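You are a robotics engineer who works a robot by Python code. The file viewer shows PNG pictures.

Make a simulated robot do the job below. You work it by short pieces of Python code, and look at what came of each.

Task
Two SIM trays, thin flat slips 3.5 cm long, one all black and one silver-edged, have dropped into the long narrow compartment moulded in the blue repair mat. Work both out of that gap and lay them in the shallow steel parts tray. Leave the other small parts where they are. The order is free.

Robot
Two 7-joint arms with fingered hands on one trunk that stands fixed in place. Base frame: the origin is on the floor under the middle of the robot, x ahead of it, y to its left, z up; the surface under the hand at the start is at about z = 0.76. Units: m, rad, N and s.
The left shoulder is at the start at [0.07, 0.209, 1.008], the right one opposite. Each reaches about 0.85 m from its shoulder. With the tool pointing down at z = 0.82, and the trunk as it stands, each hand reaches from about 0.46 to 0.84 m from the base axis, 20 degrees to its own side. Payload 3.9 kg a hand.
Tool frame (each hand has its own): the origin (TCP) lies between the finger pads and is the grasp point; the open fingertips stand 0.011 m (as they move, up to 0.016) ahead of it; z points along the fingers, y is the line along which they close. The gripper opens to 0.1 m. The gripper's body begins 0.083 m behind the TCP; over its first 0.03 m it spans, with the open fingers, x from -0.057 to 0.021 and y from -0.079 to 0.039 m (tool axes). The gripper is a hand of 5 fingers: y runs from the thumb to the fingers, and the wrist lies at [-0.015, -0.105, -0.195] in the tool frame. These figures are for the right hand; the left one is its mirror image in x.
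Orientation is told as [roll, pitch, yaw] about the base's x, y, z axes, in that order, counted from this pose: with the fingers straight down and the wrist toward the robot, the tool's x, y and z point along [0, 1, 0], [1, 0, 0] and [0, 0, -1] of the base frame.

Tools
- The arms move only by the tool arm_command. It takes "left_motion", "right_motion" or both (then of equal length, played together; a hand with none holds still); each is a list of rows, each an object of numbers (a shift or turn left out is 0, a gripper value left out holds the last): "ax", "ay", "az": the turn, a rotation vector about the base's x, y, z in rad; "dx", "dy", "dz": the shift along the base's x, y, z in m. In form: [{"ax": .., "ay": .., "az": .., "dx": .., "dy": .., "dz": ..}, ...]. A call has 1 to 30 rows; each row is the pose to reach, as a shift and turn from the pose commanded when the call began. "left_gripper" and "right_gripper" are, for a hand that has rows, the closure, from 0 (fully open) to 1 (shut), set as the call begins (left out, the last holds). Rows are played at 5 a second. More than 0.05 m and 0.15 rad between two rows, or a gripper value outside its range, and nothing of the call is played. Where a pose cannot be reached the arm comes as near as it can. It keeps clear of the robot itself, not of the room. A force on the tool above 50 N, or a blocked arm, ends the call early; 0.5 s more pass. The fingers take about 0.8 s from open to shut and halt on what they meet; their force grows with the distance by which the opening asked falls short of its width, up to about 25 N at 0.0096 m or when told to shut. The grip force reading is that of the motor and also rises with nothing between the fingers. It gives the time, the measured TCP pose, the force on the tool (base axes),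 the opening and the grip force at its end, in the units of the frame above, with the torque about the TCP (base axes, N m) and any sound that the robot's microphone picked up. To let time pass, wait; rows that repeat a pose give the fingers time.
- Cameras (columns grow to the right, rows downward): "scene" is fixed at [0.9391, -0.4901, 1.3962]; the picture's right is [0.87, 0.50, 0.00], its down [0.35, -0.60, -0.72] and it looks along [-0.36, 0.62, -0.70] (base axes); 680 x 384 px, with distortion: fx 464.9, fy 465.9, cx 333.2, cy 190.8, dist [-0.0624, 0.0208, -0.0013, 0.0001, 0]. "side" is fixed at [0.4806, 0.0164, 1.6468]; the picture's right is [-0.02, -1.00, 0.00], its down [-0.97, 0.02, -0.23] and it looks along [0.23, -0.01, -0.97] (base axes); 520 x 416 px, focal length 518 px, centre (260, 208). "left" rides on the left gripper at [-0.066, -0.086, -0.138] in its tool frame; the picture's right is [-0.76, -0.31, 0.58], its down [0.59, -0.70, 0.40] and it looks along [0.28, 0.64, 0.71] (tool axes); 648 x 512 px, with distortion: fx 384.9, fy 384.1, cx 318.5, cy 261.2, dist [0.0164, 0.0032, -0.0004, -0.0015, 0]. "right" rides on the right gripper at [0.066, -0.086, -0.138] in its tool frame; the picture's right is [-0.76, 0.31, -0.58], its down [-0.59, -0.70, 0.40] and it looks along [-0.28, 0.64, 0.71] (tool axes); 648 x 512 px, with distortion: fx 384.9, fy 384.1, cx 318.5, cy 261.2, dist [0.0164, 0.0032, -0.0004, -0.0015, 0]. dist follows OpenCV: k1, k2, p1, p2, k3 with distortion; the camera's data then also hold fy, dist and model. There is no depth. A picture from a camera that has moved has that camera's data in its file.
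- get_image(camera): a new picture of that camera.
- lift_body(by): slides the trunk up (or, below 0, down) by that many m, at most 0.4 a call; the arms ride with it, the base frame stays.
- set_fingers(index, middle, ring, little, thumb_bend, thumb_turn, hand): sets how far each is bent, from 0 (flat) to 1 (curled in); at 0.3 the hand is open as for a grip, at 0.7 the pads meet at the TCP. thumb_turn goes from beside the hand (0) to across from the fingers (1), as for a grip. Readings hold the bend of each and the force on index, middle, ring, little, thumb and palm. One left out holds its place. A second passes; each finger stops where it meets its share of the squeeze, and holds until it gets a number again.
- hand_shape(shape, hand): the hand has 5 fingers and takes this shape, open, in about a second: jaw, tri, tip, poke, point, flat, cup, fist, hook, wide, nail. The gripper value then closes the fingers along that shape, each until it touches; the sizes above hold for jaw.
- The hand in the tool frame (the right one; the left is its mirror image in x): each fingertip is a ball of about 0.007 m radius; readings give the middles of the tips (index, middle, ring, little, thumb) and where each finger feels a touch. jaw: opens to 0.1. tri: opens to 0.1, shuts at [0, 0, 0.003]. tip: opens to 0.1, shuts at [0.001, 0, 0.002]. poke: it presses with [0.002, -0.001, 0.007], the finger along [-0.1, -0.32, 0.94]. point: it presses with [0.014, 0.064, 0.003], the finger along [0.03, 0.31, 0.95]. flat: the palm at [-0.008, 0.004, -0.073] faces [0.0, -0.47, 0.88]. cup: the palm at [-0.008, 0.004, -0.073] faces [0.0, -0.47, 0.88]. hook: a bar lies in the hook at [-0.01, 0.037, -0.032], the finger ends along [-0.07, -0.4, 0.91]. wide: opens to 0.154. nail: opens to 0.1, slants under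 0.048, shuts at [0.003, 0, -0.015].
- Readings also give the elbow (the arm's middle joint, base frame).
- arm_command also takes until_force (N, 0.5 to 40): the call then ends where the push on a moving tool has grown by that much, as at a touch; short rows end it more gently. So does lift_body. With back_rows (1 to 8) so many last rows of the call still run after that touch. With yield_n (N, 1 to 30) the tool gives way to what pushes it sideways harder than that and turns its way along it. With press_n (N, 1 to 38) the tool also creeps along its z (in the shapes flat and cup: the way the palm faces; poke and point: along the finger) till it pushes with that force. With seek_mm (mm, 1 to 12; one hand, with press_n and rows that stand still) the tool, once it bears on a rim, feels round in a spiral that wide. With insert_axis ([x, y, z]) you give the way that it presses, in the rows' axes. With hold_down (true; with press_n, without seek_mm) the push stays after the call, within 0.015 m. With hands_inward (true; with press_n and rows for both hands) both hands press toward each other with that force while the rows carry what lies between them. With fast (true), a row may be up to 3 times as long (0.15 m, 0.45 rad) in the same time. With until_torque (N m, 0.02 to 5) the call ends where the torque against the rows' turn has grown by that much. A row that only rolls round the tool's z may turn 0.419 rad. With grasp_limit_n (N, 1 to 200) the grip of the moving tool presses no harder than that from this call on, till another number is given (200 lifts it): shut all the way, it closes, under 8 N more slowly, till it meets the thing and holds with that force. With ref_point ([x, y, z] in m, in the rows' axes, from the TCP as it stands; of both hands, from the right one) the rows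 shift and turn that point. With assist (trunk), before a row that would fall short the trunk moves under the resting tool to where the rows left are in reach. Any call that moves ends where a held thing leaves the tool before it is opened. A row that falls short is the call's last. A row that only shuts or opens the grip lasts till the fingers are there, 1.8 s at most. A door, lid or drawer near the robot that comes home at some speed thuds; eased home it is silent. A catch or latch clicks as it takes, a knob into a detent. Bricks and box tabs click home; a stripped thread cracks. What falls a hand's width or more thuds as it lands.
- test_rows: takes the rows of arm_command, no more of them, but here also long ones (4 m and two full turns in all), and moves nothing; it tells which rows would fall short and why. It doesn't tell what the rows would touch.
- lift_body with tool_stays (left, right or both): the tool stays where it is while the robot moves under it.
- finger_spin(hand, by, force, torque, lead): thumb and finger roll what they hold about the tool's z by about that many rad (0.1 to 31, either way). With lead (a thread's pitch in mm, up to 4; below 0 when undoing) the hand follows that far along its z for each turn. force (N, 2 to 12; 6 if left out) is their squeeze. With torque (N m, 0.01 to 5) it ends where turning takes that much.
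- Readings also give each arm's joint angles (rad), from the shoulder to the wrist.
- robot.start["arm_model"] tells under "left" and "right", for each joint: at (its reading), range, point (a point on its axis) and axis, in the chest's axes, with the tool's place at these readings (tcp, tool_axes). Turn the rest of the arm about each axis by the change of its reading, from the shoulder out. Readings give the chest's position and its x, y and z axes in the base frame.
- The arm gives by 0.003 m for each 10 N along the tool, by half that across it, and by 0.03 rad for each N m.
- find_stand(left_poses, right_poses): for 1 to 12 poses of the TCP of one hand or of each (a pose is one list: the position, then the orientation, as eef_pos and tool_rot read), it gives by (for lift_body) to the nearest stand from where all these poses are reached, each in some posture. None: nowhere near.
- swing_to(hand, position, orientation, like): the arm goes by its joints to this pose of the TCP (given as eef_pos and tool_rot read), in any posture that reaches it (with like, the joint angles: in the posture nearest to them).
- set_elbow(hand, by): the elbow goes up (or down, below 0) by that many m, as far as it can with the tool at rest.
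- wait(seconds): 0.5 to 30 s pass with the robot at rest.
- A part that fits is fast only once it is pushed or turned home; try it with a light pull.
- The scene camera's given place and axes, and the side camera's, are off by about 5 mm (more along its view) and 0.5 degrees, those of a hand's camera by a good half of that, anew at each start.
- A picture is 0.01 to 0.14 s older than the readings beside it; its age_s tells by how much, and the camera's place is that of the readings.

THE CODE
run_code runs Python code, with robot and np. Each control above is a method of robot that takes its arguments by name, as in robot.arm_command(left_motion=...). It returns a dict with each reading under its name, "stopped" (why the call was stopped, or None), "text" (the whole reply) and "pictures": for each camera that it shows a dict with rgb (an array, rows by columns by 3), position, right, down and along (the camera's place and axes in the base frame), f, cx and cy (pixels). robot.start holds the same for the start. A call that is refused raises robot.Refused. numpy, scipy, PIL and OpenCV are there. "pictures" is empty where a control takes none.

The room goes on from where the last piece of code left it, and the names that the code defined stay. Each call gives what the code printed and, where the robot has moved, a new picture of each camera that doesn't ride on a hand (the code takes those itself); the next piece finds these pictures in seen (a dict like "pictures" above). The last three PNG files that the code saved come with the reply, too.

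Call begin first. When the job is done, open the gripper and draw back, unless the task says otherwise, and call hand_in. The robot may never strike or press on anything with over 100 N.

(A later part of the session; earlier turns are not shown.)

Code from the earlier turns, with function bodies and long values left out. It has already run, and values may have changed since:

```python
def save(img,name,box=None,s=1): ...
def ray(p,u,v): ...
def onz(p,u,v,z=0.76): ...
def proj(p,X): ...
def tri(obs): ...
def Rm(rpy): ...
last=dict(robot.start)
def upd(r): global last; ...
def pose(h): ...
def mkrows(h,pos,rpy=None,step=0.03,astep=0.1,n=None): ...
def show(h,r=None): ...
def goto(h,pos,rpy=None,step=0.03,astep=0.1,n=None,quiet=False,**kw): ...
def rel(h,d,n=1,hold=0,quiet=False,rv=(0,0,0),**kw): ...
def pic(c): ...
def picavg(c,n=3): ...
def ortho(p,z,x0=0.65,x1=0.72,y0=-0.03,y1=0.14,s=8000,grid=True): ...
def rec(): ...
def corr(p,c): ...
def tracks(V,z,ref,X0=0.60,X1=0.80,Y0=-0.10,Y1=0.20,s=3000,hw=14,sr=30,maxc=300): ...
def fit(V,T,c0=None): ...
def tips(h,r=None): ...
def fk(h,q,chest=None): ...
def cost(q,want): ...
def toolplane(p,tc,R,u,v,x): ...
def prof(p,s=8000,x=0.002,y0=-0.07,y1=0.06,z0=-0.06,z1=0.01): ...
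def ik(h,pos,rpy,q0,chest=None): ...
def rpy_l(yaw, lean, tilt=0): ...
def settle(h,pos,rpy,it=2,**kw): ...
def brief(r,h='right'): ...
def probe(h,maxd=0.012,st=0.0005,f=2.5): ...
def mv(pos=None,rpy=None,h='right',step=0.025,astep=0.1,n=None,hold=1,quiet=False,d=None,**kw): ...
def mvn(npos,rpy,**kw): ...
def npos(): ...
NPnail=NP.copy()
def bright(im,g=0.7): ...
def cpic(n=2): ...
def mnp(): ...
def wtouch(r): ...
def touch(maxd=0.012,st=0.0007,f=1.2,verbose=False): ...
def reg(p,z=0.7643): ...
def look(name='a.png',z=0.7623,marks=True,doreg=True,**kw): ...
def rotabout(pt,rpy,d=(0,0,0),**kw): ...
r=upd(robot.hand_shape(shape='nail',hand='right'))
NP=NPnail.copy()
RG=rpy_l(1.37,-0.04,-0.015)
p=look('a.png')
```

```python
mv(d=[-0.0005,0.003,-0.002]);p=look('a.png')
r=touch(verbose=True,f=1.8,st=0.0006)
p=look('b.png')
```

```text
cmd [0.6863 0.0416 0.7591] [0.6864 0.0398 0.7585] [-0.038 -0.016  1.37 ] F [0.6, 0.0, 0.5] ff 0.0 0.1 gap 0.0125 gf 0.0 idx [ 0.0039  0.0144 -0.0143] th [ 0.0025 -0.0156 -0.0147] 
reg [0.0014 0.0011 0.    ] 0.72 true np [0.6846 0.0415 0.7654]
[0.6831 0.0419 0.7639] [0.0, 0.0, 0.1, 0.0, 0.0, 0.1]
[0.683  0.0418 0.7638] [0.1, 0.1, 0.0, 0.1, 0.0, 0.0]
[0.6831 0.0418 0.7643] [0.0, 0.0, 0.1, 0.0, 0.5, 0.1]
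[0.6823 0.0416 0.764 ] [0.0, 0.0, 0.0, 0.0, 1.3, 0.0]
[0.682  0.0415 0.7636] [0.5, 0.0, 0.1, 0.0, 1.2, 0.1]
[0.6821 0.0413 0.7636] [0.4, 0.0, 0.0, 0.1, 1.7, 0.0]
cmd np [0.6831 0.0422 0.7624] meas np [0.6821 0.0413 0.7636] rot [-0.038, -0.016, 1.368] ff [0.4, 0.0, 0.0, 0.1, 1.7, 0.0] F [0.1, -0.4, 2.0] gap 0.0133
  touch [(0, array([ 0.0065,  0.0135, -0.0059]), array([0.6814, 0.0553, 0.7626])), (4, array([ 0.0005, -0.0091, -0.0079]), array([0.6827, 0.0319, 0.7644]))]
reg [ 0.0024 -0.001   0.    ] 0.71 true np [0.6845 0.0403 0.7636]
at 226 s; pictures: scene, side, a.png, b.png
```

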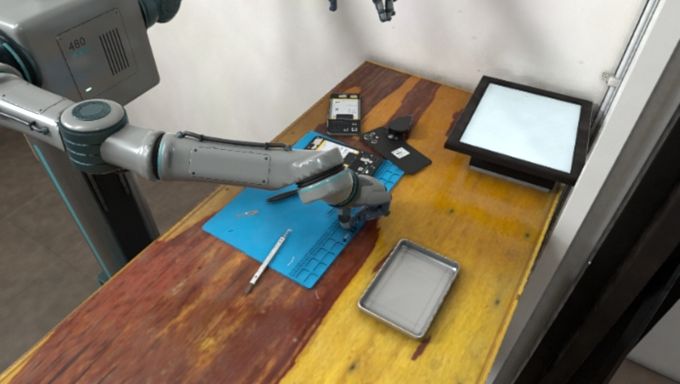

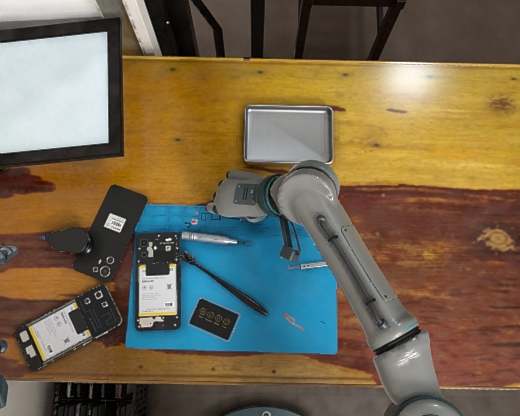

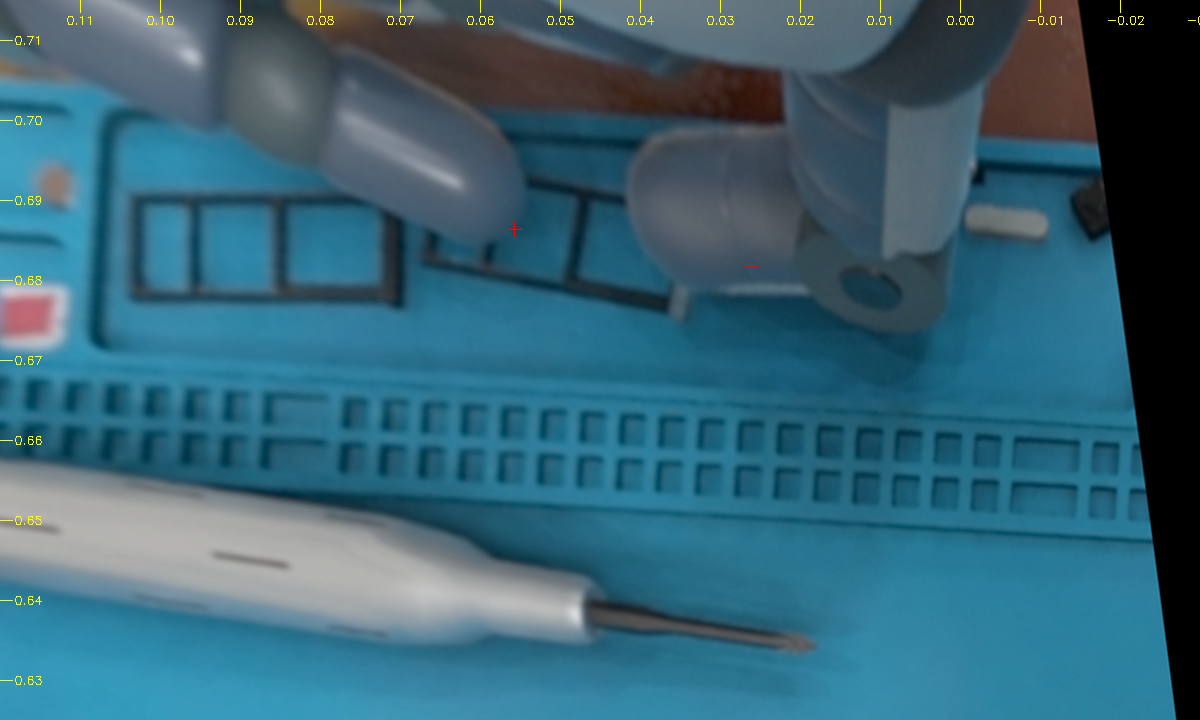

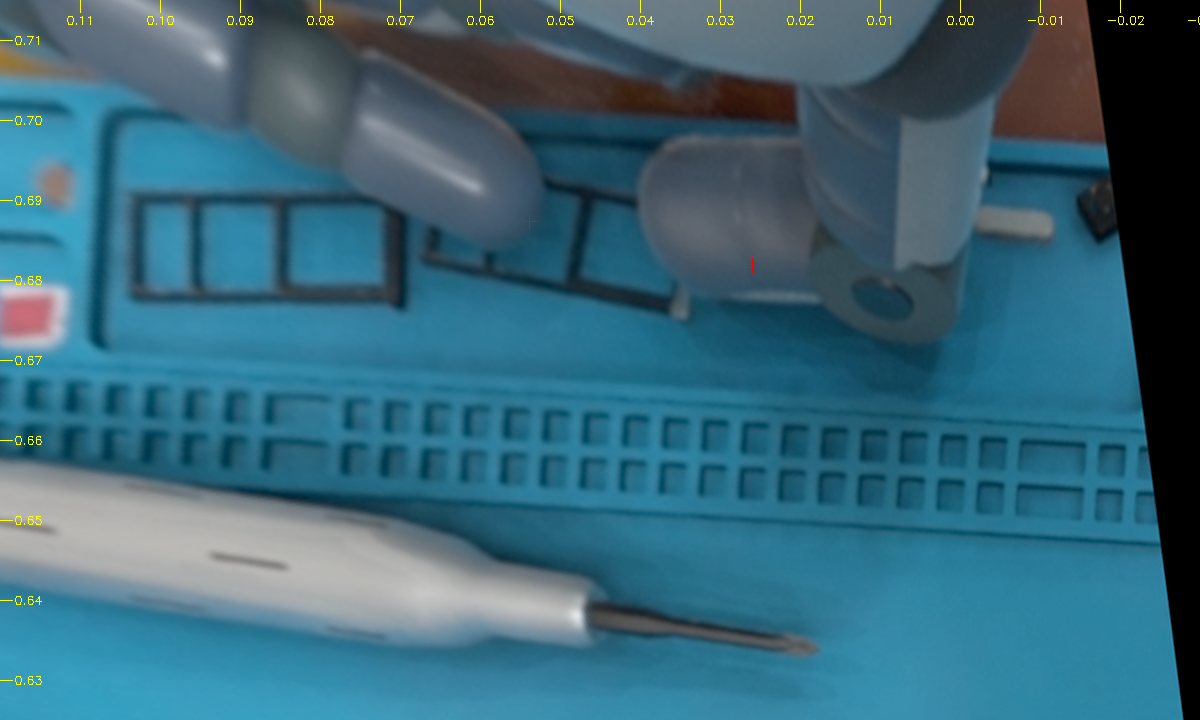

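```python
mv(d=[0,0,0.003],quiet=True);mv(d=[-0.0005,-0.0028,0],quiet=True)
r=touch(verbose=True,f=2.2,st=0.0006)
p=look('b.png')
```

```text
[0.6829 0.0379 0.7644] [0.0, 0.0, 0.0, 0.1, 0.0, 0.0]
[0.6829 0.0379 0.7638] [0.0, 0.0, 0.0, 0.0, 0.3, 0.1]
[0.684  0.0387 0.7628] [0.1, 0.0, 0.1, 0.0, 0.0, 0.0]
[0.6841 0.0387 0.7626] [1.0, 0.1, 0.0, 0.0, 0.1, 0.0]
[0.6837 0.0391 0.763 ] [1.0, 0.0, 0.1, 0.0, 0.5, 0.0]
[0.6835 0.0392 0.7627] [1.9, 0.0, 0.0, 0.0, 0.0, 0.0]
[0.6835 0.0388 0.7627] [2.2, 0.1, 0.0, 0.1, 0.1, 0.1]
cmd np [0.6826 0.0394 0.7612] meas np [0.6835 0.0388 0.7627] rot [-0.038, -0.017, 1.367] ff [2.2, 0.1, 0.0, 0.1, 0.1, 0.1] F [-0.9, 0.8, 1.2] gap 0.0144
  touch [(0, array([ 0.0067,  0.0124, -0.0065]), array([0.6824, 0.0517, 0.7623]))]
reg [ 0.     -0.0004  0.    ] 0.7 true np [0.6835 0.0385 0.7627]
at 231 s; pictures: scene, side, b.png
```

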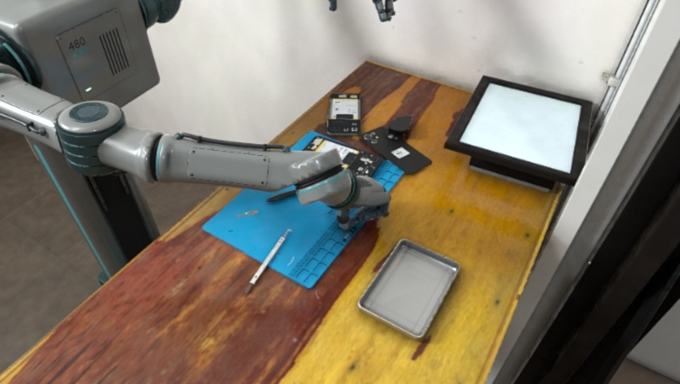

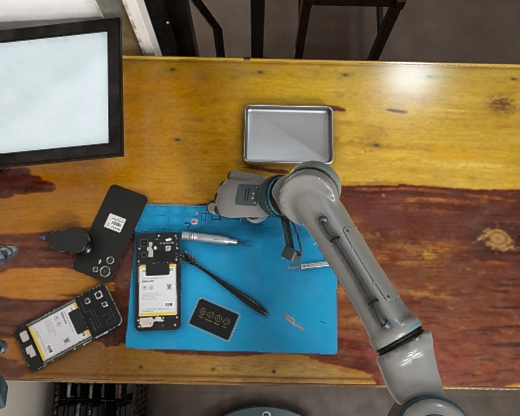

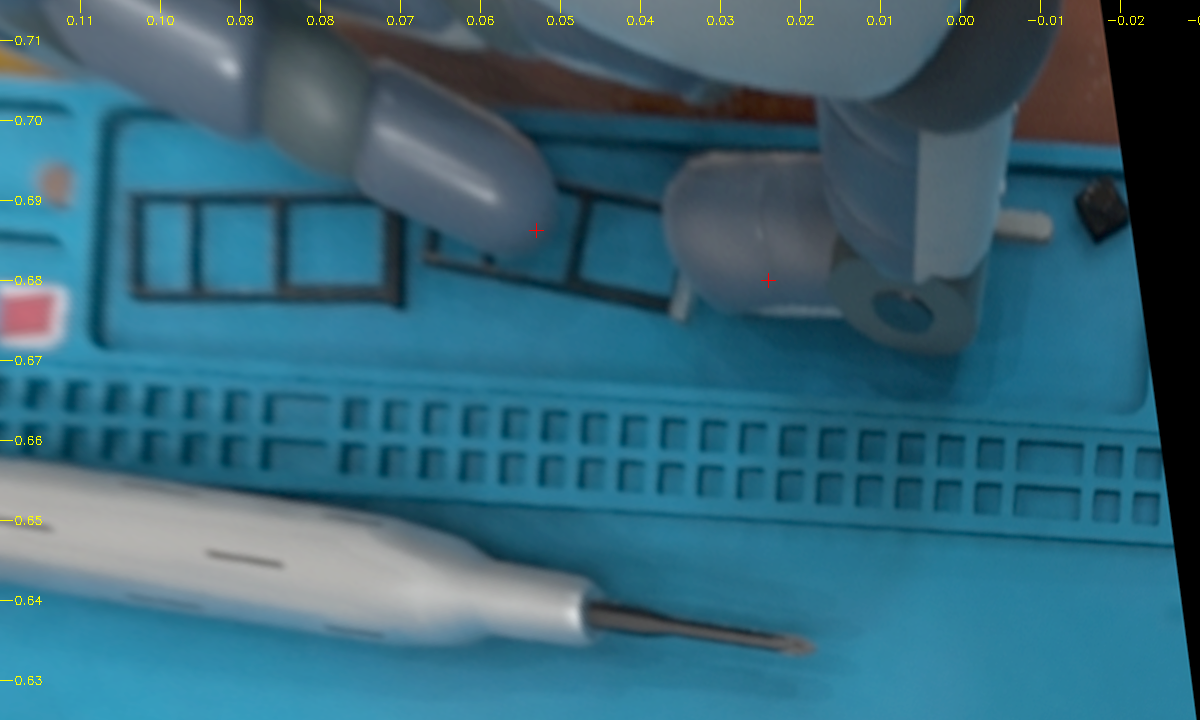

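```python
RG=rpy_l(1.37,-0.04,-0.04)
r=rotabout([0.6824,0.0517,0.761],RG,n=2);print(mnp(),wtouch(r))
r=mv(right_gripper=1.0,grasp_limit_n=4,press_n=2.5,hold=8);print(mnp(),wtouch(r))
p=look('b.png')
save(bright(p['rgb']),'c.png',(200,220,420,480),4)
```

```text
cmd [0.6859 0.039  0.754 ] [0.6866 0.038  0.7558] [-0.042 -0.038  1.368] F [-0.8, -1.0, 5.1] ff 2.1 2.1 gap 0.0143 gf 0.1 idx [ 0.003   0.0148 -0.0148] th [ 0.0032 -0.0148 -0.0148] 
[0.6833 0.0384 0.7627] [(0, array([ 0.0066,  0.0135, -0.0058]), array([0.6826, 0.0524, 0.7618])), (4, array([ 0.0001, -0.0208, -0.0087]), array([0.6819, 0.0174, 0.7637]))]
cmd [0.6854 0.0377 0.7571] [0.6854 0.0377 0.7571] [-0.04  -0.041  1.367] F [0.7, 0.7, 2.4] ff 3.9 3.6 gap 0.0079 gf 3.5 idx [ 0.0037  0.0106 -0.0151] th [ 0.0028 -0.0126 -0.0149] 
[0.6821 0.0381 0.764 ] [(0, array([ 0.0049,  0.0094, -0.0068]), array([0.6822, 0.0477, 0.7641])), (4, array([ 0.0015, -0.0069, -0.0077]), array([0.6822, 0.031 , 0.7644]))]
reg [ 0.0005 -0.0015  0.    ] 0.68 true np [0.6826 0.0366 0.764 ]
at 234 s; pictures: scene, side, b.png, c.png
```

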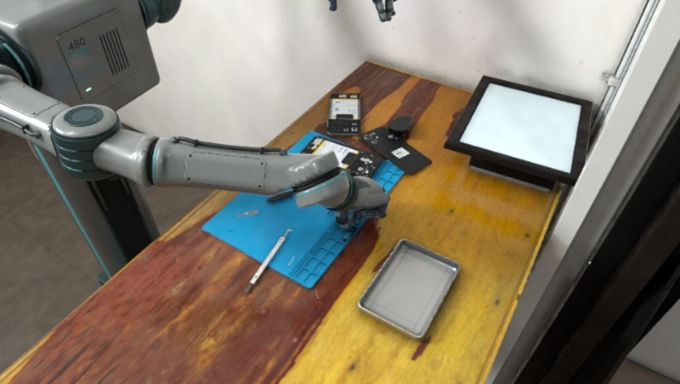

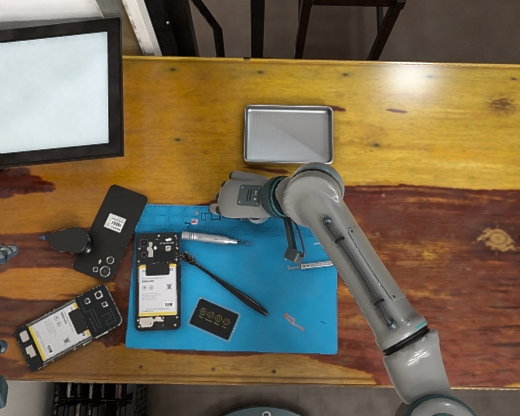

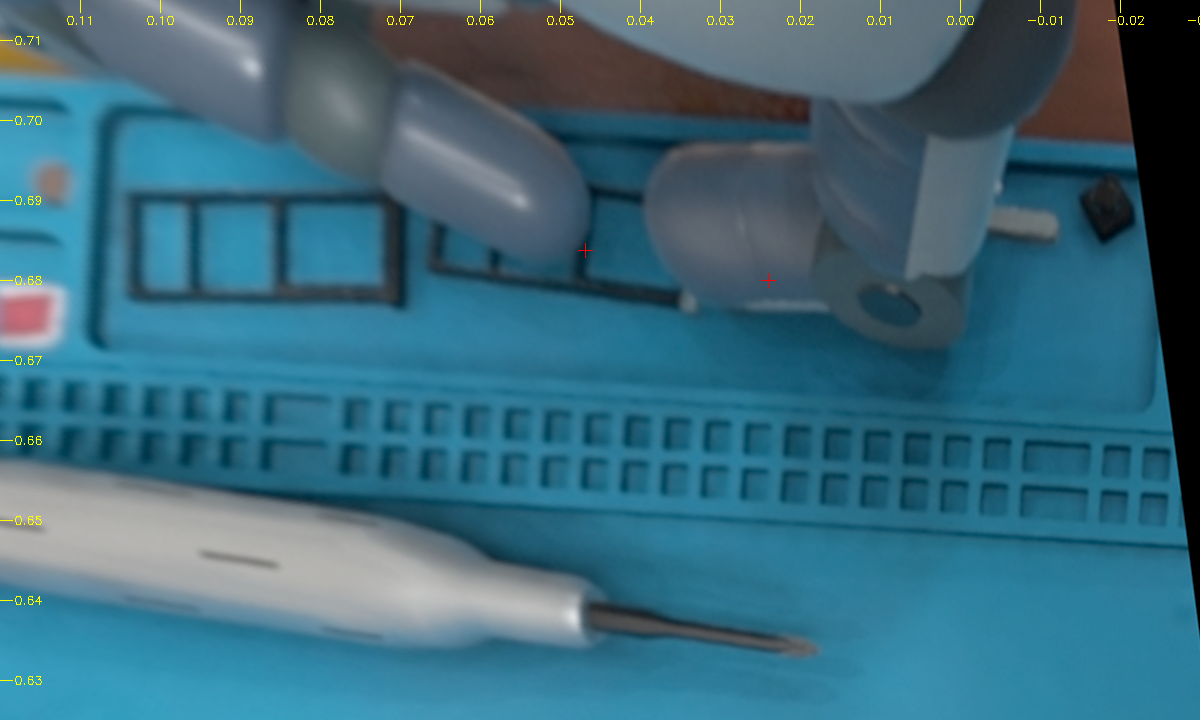

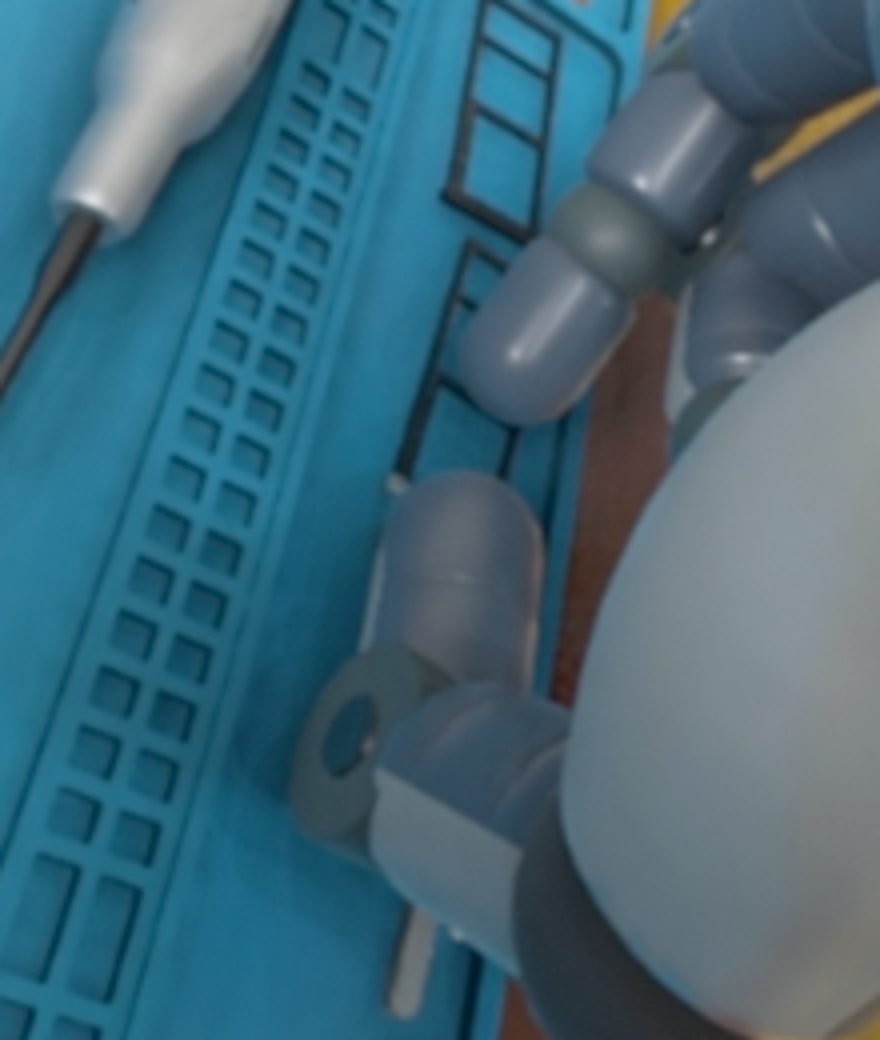

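```python
r=mv(d=[0,0,0.004],n=5);print(wtouch(r))
if not r['stopped']:
    r=mv(d=[0,0,0.008],n=4);print(wtouch(r))
p=look('b.png')
save(bright(p['rgb']),'c.png',(200,220,420,480),4)
```

```text
cmd [0.6856 0.0376 0.7572] [0.6856 0.0376 0.7572] [-0.04  -0.04   1.367] F [-0.7, -0.2, 0.1] ff 0.1 0.1 gap 0.0001 gf 0.0 idx [ 0.005   0.0052 -0.0157] th [ 0.0025 -0.0073 -0.014 ] stopped in row 5 (right hand): the held thing left the tool; the commanded pose is now the measured one
[]
reg [ 0.0011 -0.0001  0.    ] 0.69 true np [0.6835 0.0379 0.7641]
at 236 s; pictures: scene, side, b.png, c.png
```

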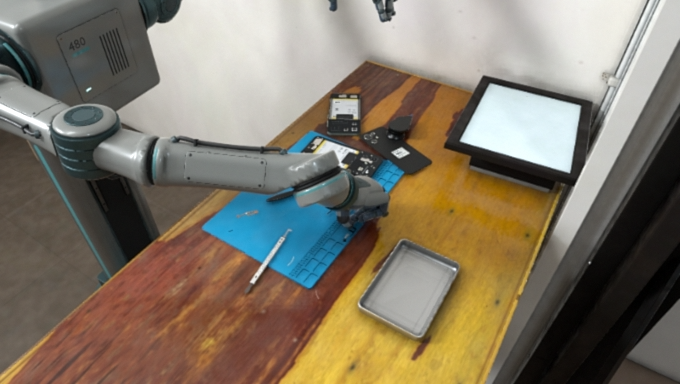

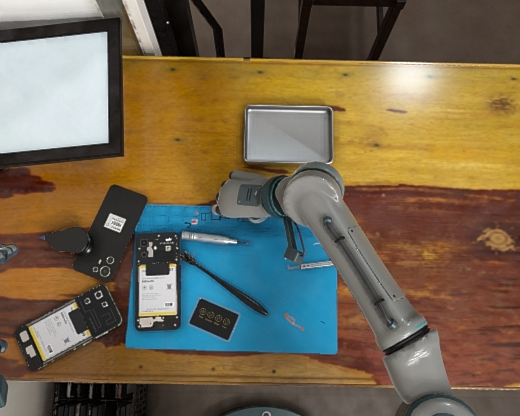

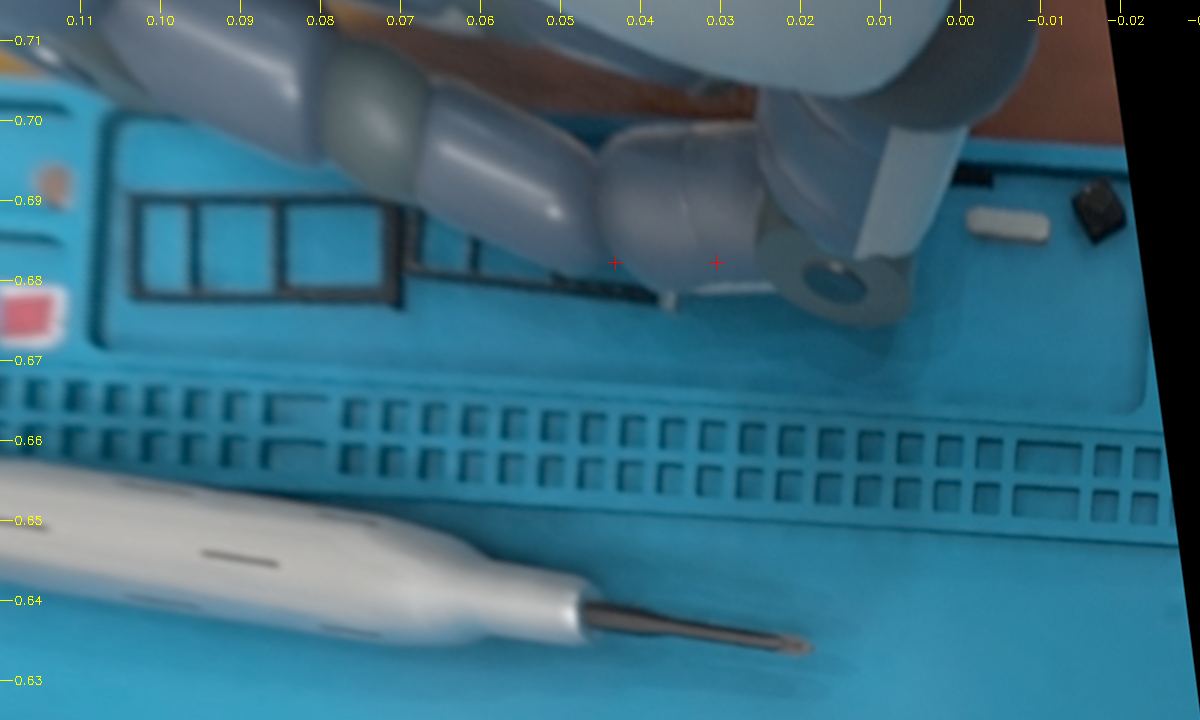

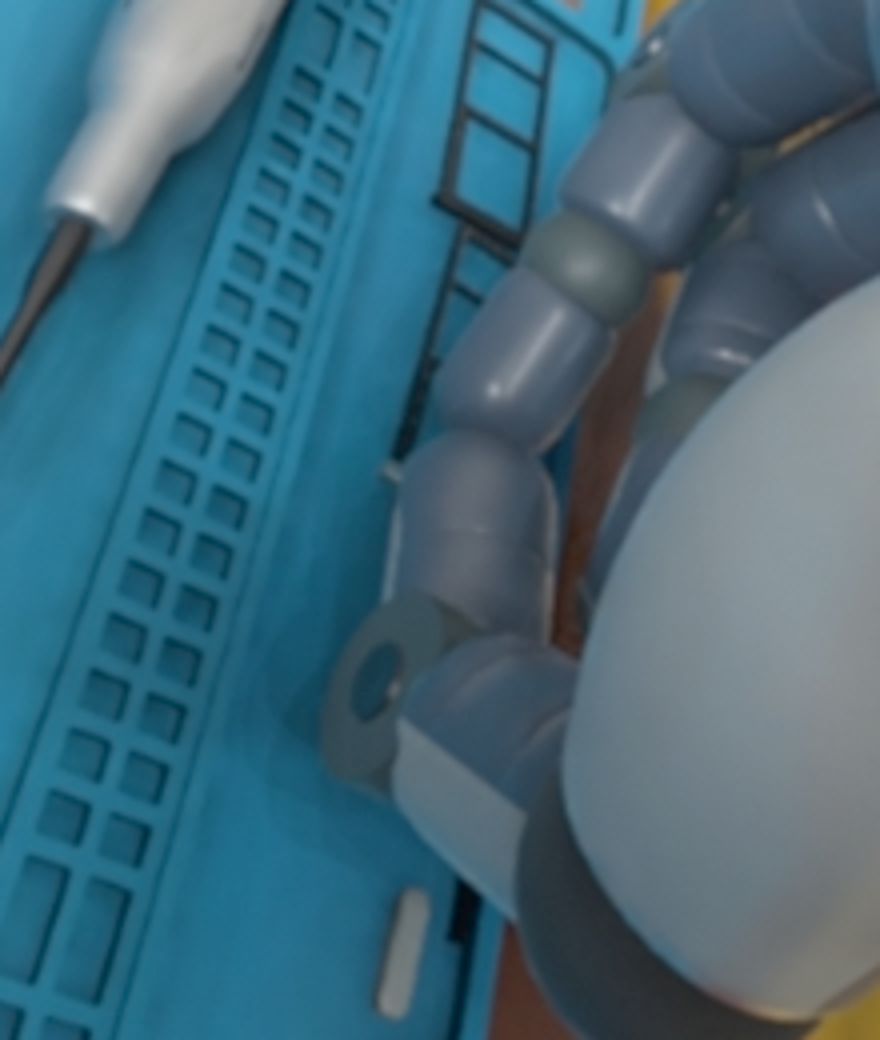

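```python
mv(d=[0,0,0.015],n=2,quiet=True);mv(right_gripper=0.915,hold=4)
mvn([0.684,0.0,0.80],[0,0,0.3],quiet=True);p=look('a.png')
mvn([0.615,-0.012,0.79],[0,0.02,0],quiet=True)
def avgtouch(n=8):
    T={0:[],4:[]};Z=[];F=[]
    for i in range(n):
        r=upd(robot.wait(seconds=0.5))
        for k in T:
            t=(r.get('right_touch') or [None]*5)[k]
            if t is not None: T[k].append(t)
        F.append(r.get('right_mean force',r['right_contact_force']))
    print({k:(np.mean(v,0).round(5),len(v)) for k,v in T.items() if v},'F',np.mean(F,0).round(2),'np',mnp(),'gap',r['right_finger_gap'],'ff',r['right_finger forces'])
mvn([0.615,-0.016,0.766],[0,0.02,0],quiet=True)
touch(f=5,st=0.0008);avgtouch(6)
mv(d=[0,0.008,0],n=4);avgtouch(2)
mv(d=[0,-0.008,0],n=4);avgtouch(2)
mv(d=[0,0,0.012],quiet=True)
```

```text
cmd [0.6856 0.0376 0.7722] [0.6847 0.0382 0.7728] [-0.04  -0.038  1.368] F [0.8, 0.3, -0.5] ff 0.1 0.0 gap 0.0078 gf 0.0 idx [ 0.0042  0.0123 -0.0153] th [ 0.0029 -0.0116 -0.0155] 
reg [-0.0008 -0.0015  0.    ] 0.92 true np [ 0.6837 -0.0011  0.8009]
cmd np [ 0.615  -0.016   0.7596] meas np [ 0.6166 -0.0147  0.7619] rot [-0.001, 0.019, 0.006] ff [5.3, 0.0, 0.0, 0.0, 0.1, 0.0] F [-0.2, 0.0, 4.1] gap 0.008
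  touch [(0, array([ 0.0062,  0.0099, -0.007 ]), array([ 0.6265, -0.0114,  0.7617]))]
{0: (array([ 0.0067,  0.0101, -0.0068]), 6)} F [-1.44  0.16  5.92] np [ 0.6159 -0.0145  0.7622] gap 0.0087 ff [6.0, 0.0, 0.0, 0.1, 0.0, 0.0]
cmd [ 0.6149 -0.011   0.7526] [ 0.6156 -0.013   0.7551] [-0.001  0.015  0.002] F [-0.6, -3.0, 7.3] ff 8.6 0.1 gap 0.0098 gf 0.0 idx [ 0.0026  0.0131 -0.0151] th [ 0.0012 -0.0125 -0.015 ] 
{0: (array([ 0.0076,  0.0107, -0.0063]), 2)} F [ 0.42 -3.64  7.5 ] np [ 0.616  -0.0098  0.7622] gap 0.0089 ff [7.7, 0.0, 0.1, 0.0, 0.1, 0.1]
cmd [ 0.6149 -0.019   0.7526] [ 0.6145 -0.0171  0.7557] [0.    0.019 0.008] F [1.7, 2.7, 5.4] ff 5.1 0.1 gap 0.0087 gf 0.1 idx [ 0.0043  0.0111 -0.0156] th [ 0.0012 -0.0125 -0.015 ] 
{0: (array([ 0.0068,  0.0099, -0.0073]), 2)} F [0.31 2.81 5.1 ] np [ 0.6136 -0.0138  0.7628] gap 0.0082 ff [5.2, 0.0, 0.1, 0.0, 0.1, 0.1]
at 258 s; pictures: scene, side, a.png
```

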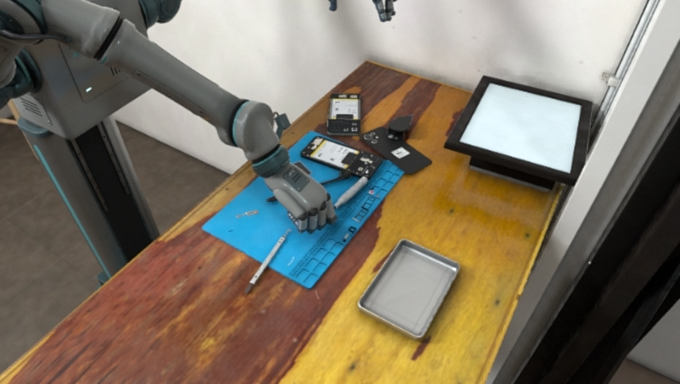

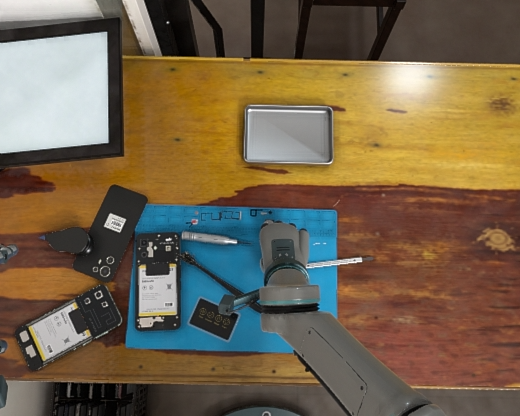

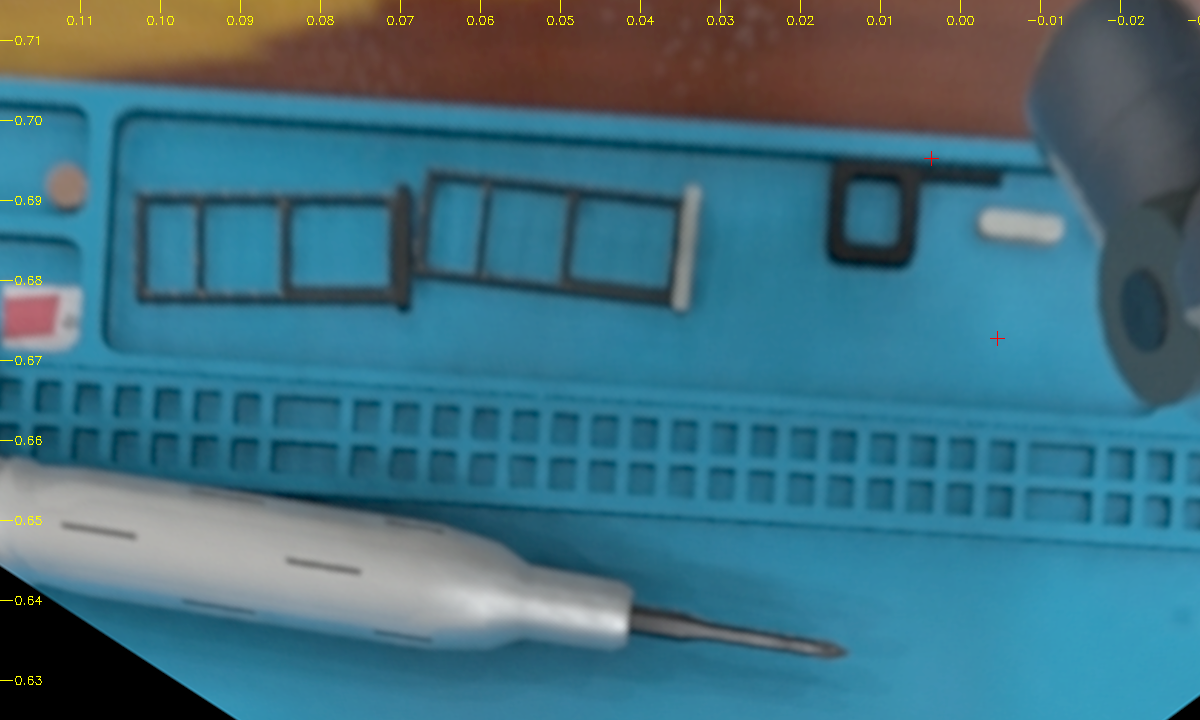

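```python
def servo(target,rpy,tol=0.0007,it=3):
    target=np.array(target)
    for i in range(it):
        p=cpic();d,mx=reg(p);e=target-(mnp()+d);e[2]=0
        print('  servo',mnp()+d,round(mx,2))
        if np.linalg.norm(e)<tol or mx<0.45: break
        mv(d=e*0.8,quiet=True)
mvn([0.65,0.0,0.80],[0,0,0.3],quiet=True,right_gripper=0.865)
RG=rpy_l(1.37,-0.04,0.0)
mvn([0.683,0.040,0.79],RG,quiet=True)
mvn([0.6828,0.0405,0.7675],RG)
servo([0.6836,0.040,0],RG)
r=touch(verbose=True,f=1.5,st=0.0006)
p=look('b.png')
```

```text
cmd [0.686  0.0398 0.7606] [0.6837 0.0401 0.7587] [-0.039  0.004  1.372] F [0.2, 0.7, 0.0] ff 0.0 0.0 gap 0.0127 gf 0.1 idx [ 0.0036  0.0144 -0.0139] th [ 0.0024 -0.014  -0.0152] 
  servo [0.6832 0.0416 0.7656] 0.67
  servo [0.6837 0.039  0.7673] 0.7
  servo [0.684  0.0411 0.7674] 0.71
[0.6827 0.0396 0.7672] [0.0, 0.1, 0.0, 0.1, 0.0, 0.1]
[0.6821 0.0395 0.7659] [0.0, 0.0, 0.0, 0.0, 0.0, 0.0]
[0.6825 0.0409 0.7643] [0.1, 0.0, 0.1, 0.1, 0.0, 0.0]
[0.6825 0.0409 0.7643] [0.0, 0.1, 0.0, 0.1, 0.0, 0.0]
[0.6825 0.0409 0.7644] [0.0, 0.1, 0.1, 0.0, 0.0, 0.0]
[0.6825 0.0409 0.7644] [0.0, 0.0, 0.1, 0.0, 0.1, 0.0]
[0.6821 0.0396 0.7642] [0.1, 0.0, 0.1, 0.0, 0.0, 0.1]
[0.6821 0.0398 0.7638] [0.8, 0.0, 0.0, 0.0, 0.1, 0.1]
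[0.6815 0.0407 0.7635] [1.6, 0.1, 0.0, 0.1, 0.1, 0.0]
cmd np [0.6827 0.039  0.7621] meas np [0.6815 0.0407 0.7635] rot [-0.039, 0.004, 1.37] ff [1.6, 0.1, 0.0, 0.1, 0.1, 0.0] F [0.0, 0.9, 1.8] gap 0.0126
  touch [(0, array([ 0.0066,  0.0131, -0.0063]), array([0.6806, 0.0542, 0.7626]))]
reg [ 0.0019 -0.0014  0.    ] 0.68 true np [0.6834 0.0393 0.7635]
at 270 s; pictures: scene, side, b.png
```

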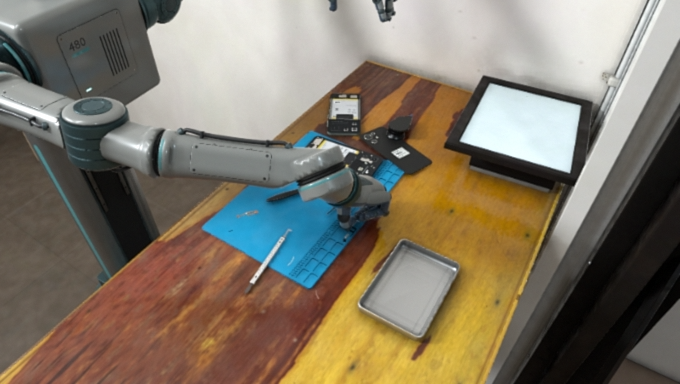

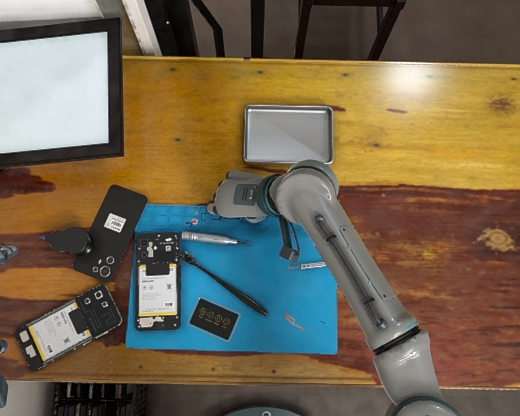

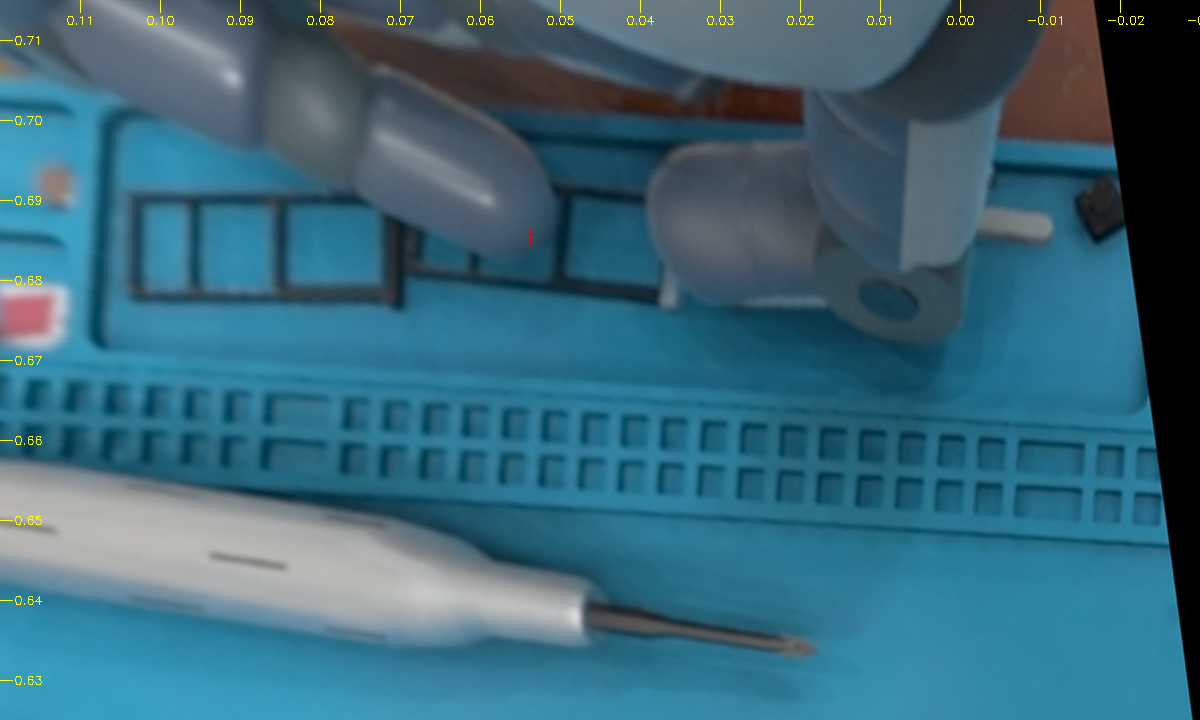

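```python
r=mv(right_gripper=1.0,grasp_limit_n=2,press_n=2.5,hold=10);print(mnp(),wtouch(r))
avgtouch(5)
p=look('a.png')
```

```text
cmd [0.6866 0.0384 0.7558] [0.6866 0.0384 0.7558] [-0.039  0.004  1.37 ] F [0.4, 0.9, 2.7] ff 3.2 1.9 gap 0.0096 gf 1.7 idx [ 0.0041  0.0124 -0.0158] th [ 0.0024 -0.0133 -0.0147] 
[0.6834 0.0391 0.7627] [(0, array([ 0.0029,  0.0109, -0.0079]), array([0.6856, 0.0498, 0.7635])), (4, array([ 0.0055, -0.0071, -0.0077]), array([0.6795, 0.0326, 0.7633]))]
{0: (array([ 0.0034,  0.0096, -0.0082]), 5), 4: (array([ 0.005 , -0.0072, -0.0077]), 5)} F [0.2  0.57 3.63] np [0.6834 0.039  0.7625] gap 0.0095 ff [4.1, 0.1, 0.0, 0.1, 2.1, 0.0]
reg [-0.0001  0.0003  0.    ] 0.69 true np [0.6833 0.0392 0.7625]
at 275 s; pictures: scene, side, a.png
```

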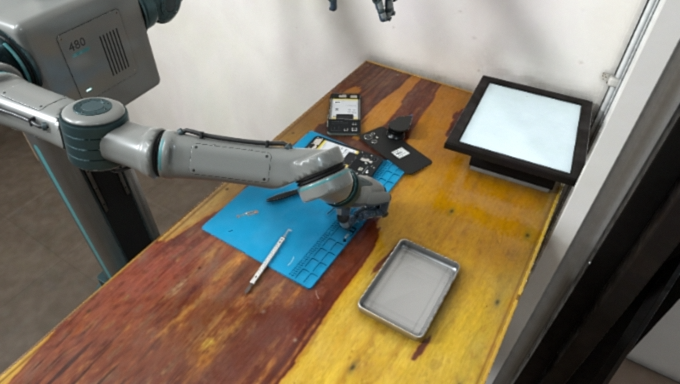

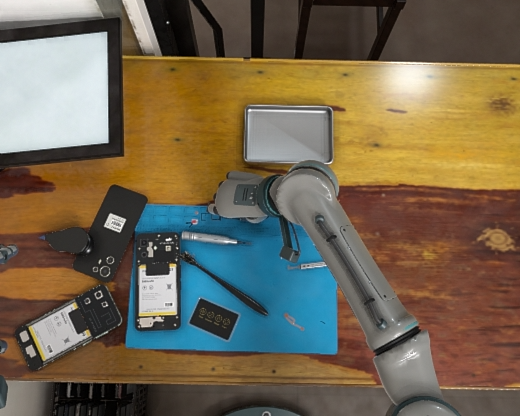

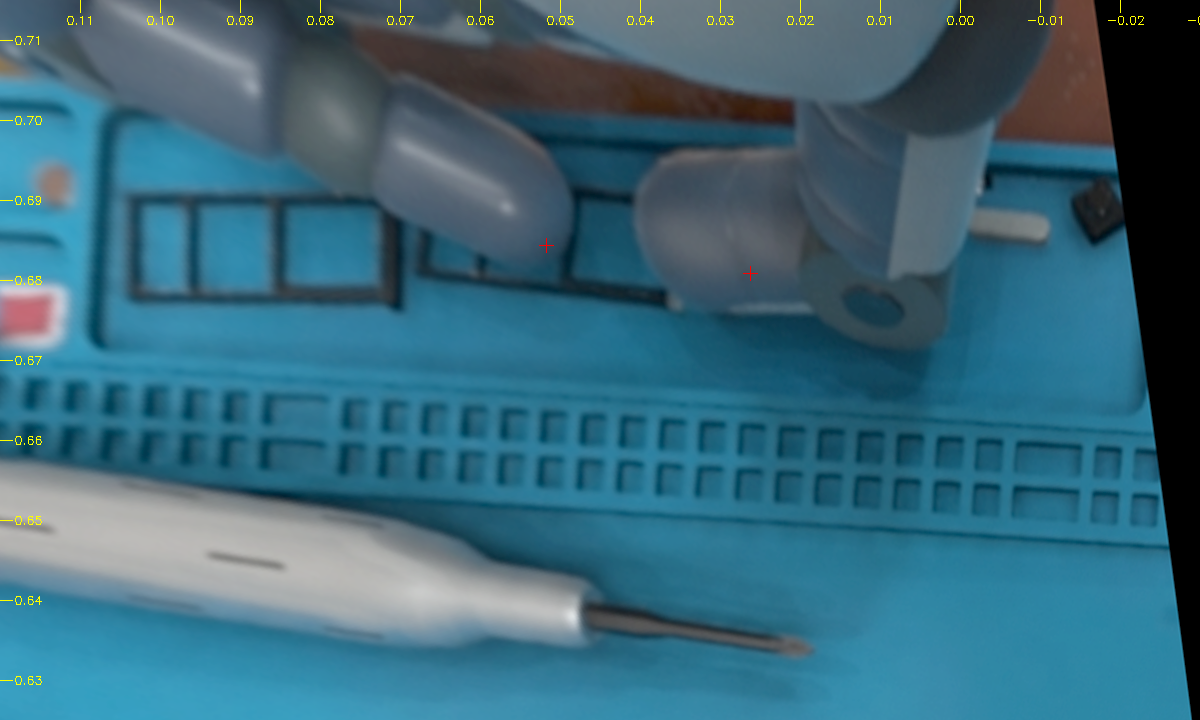

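```python
for i in range(7):
    r=mv(d=[0,0,0.0005],quiet=True)
    if r['stopped']: print(r['stopped']);break
    avgtouch(3)
    if last['right_finger_gap']<0.004: break
p=look('a.png')
```

```text
{0: (array([ 0.0029,  0.0102, -0.008 ]), 3), 4: (array([ 0.005 , -0.0074, -0.0078]), 3)} F [0.44 0.34 2.44] np [0.6832 0.0389 0.7626] gap 0.0095 ff [3.6, 0.1, 0.0, 0.0, 2.0, 0.0]
{0: (array([ 0.003 ,  0.01  , -0.0079]), 3), 4: (array([ 0.0048, -0.0069, -0.0083]), 3)} F [0.1  0.23 2.59] np [0.6832 0.0389 0.7626] gap 0.0095 ff [3.6, 0.0, 0.0, 0.0, 2.1, 0.0]
{0: (array([ 0.0027,  0.0098, -0.0077]), 3), 4: (array([ 0.004 , -0.0073, -0.0083]), 3)} F [-0.13 -0.53  0.89] np [0.6817 0.0395 0.7619] gap 0.0094 ff [1.8, 0.0, 0.1, 0.1, 1.8, 0.1]
{0: (array([ 0.0045,  0.0098, -0.0083]), 2), 4: (array([ 0.0036, -0.0077, -0.0088]), 2)} F [-0.09  0.27  0.54] np [0.6816 0.0396 0.7621] gap 0.0056 ff [0.2, 0.1, 0.0, 0.0, 0.5, 0.0]
stopped in row 2 (right hand): the held thing left the tool; the commanded pose is now the measured one
reg [0.0027 0.0009 0.    ] 0.68 true np [0.6844 0.0402 0.7622]
at 284 s; pictures: scene, side, a.png
```

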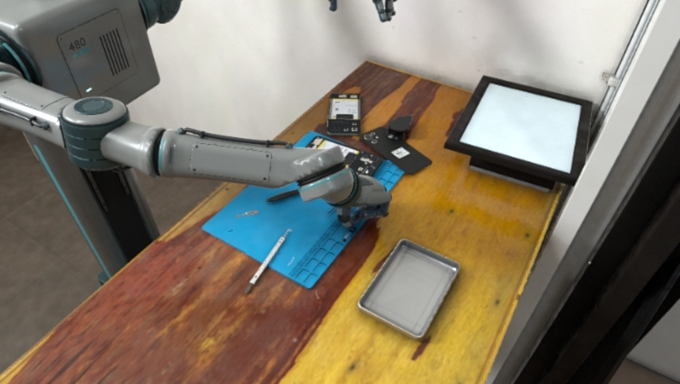

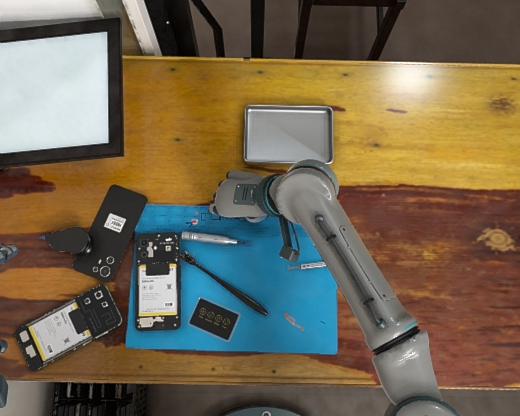

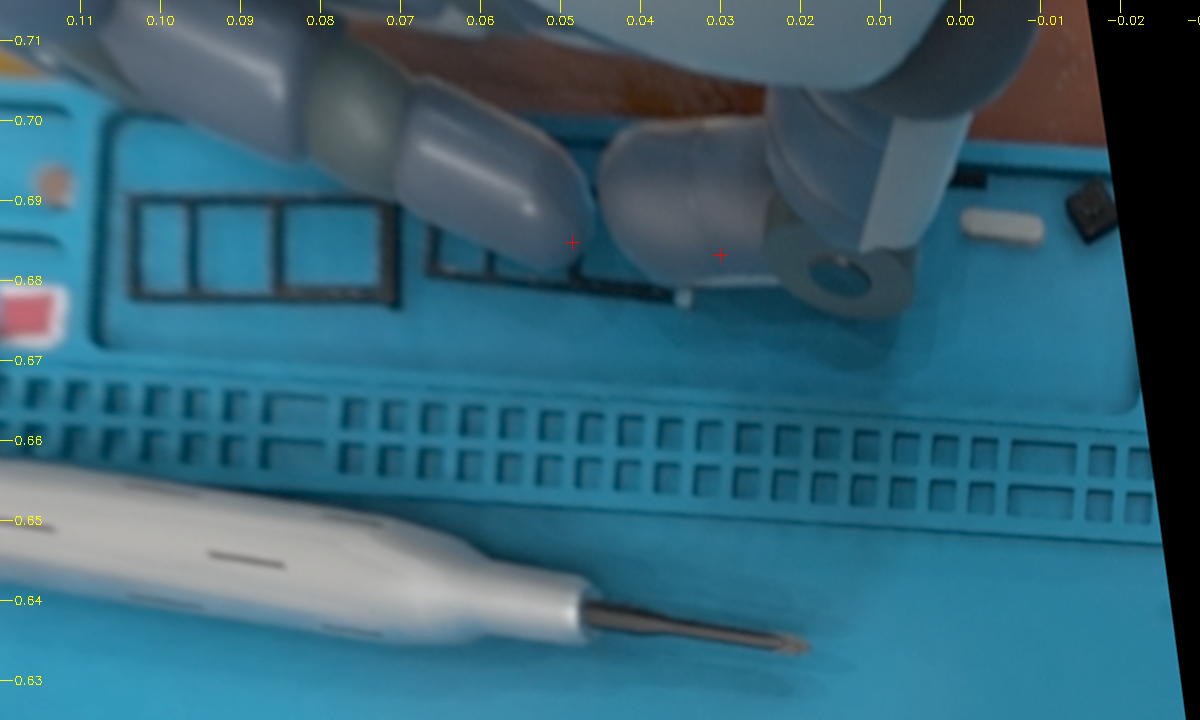

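```python
avgtouch(3);print(last['right_fingertips'],last['right_grip_force'])
p=cpic(4);save(bright(p['rgb']),'a.png',(250,260,390,420),7)
mv(d=[0,0,0.005],n=3);avgtouch(2)
p=cpic(4);save(bright(p['rgb']),'b.png',(250,260,390,420),7)
```

```text
{4: (array([ 0.0025, -0.0067, -0.0092]), 3)} F [-0.06 -0.07  0.68] np [0.6816 0.0395 0.7621] gap 0.0007 ff [0.0, 0.0, 0.0, 0.1, 0.8, 0.2]
[[0.0049, 0.0066, -0.0166], [-0.0075, -0.0137, -0.0377], [-0.023, -0.0176, -0.0453], [-0.0321, -0.0167, -0.0529], [0.0036, -0.0074, -0.017]] 2.0
cmd [0.6849 0.0387 0.7603] [0.6862 0.0393 0.7608] [-0.041  0.002  1.371] F [-0.1, 0.2, 0.0] ff 0.0 0.0 gap 0.0007 gf 2.2 idx [ 0.0049  0.0066 -0.0166] th [ 0.0036 -0.0074 -0.017 ] 
{} F [ 0.05 -0.13 -0.13] np [0.6829 0.0401 0.7675] gap 0.0007 ff [0.0, 0.0, 0.0, 0.0, 0.0, 0.0]
at 287 s; pictures: scene, side, a.png, b.png
```

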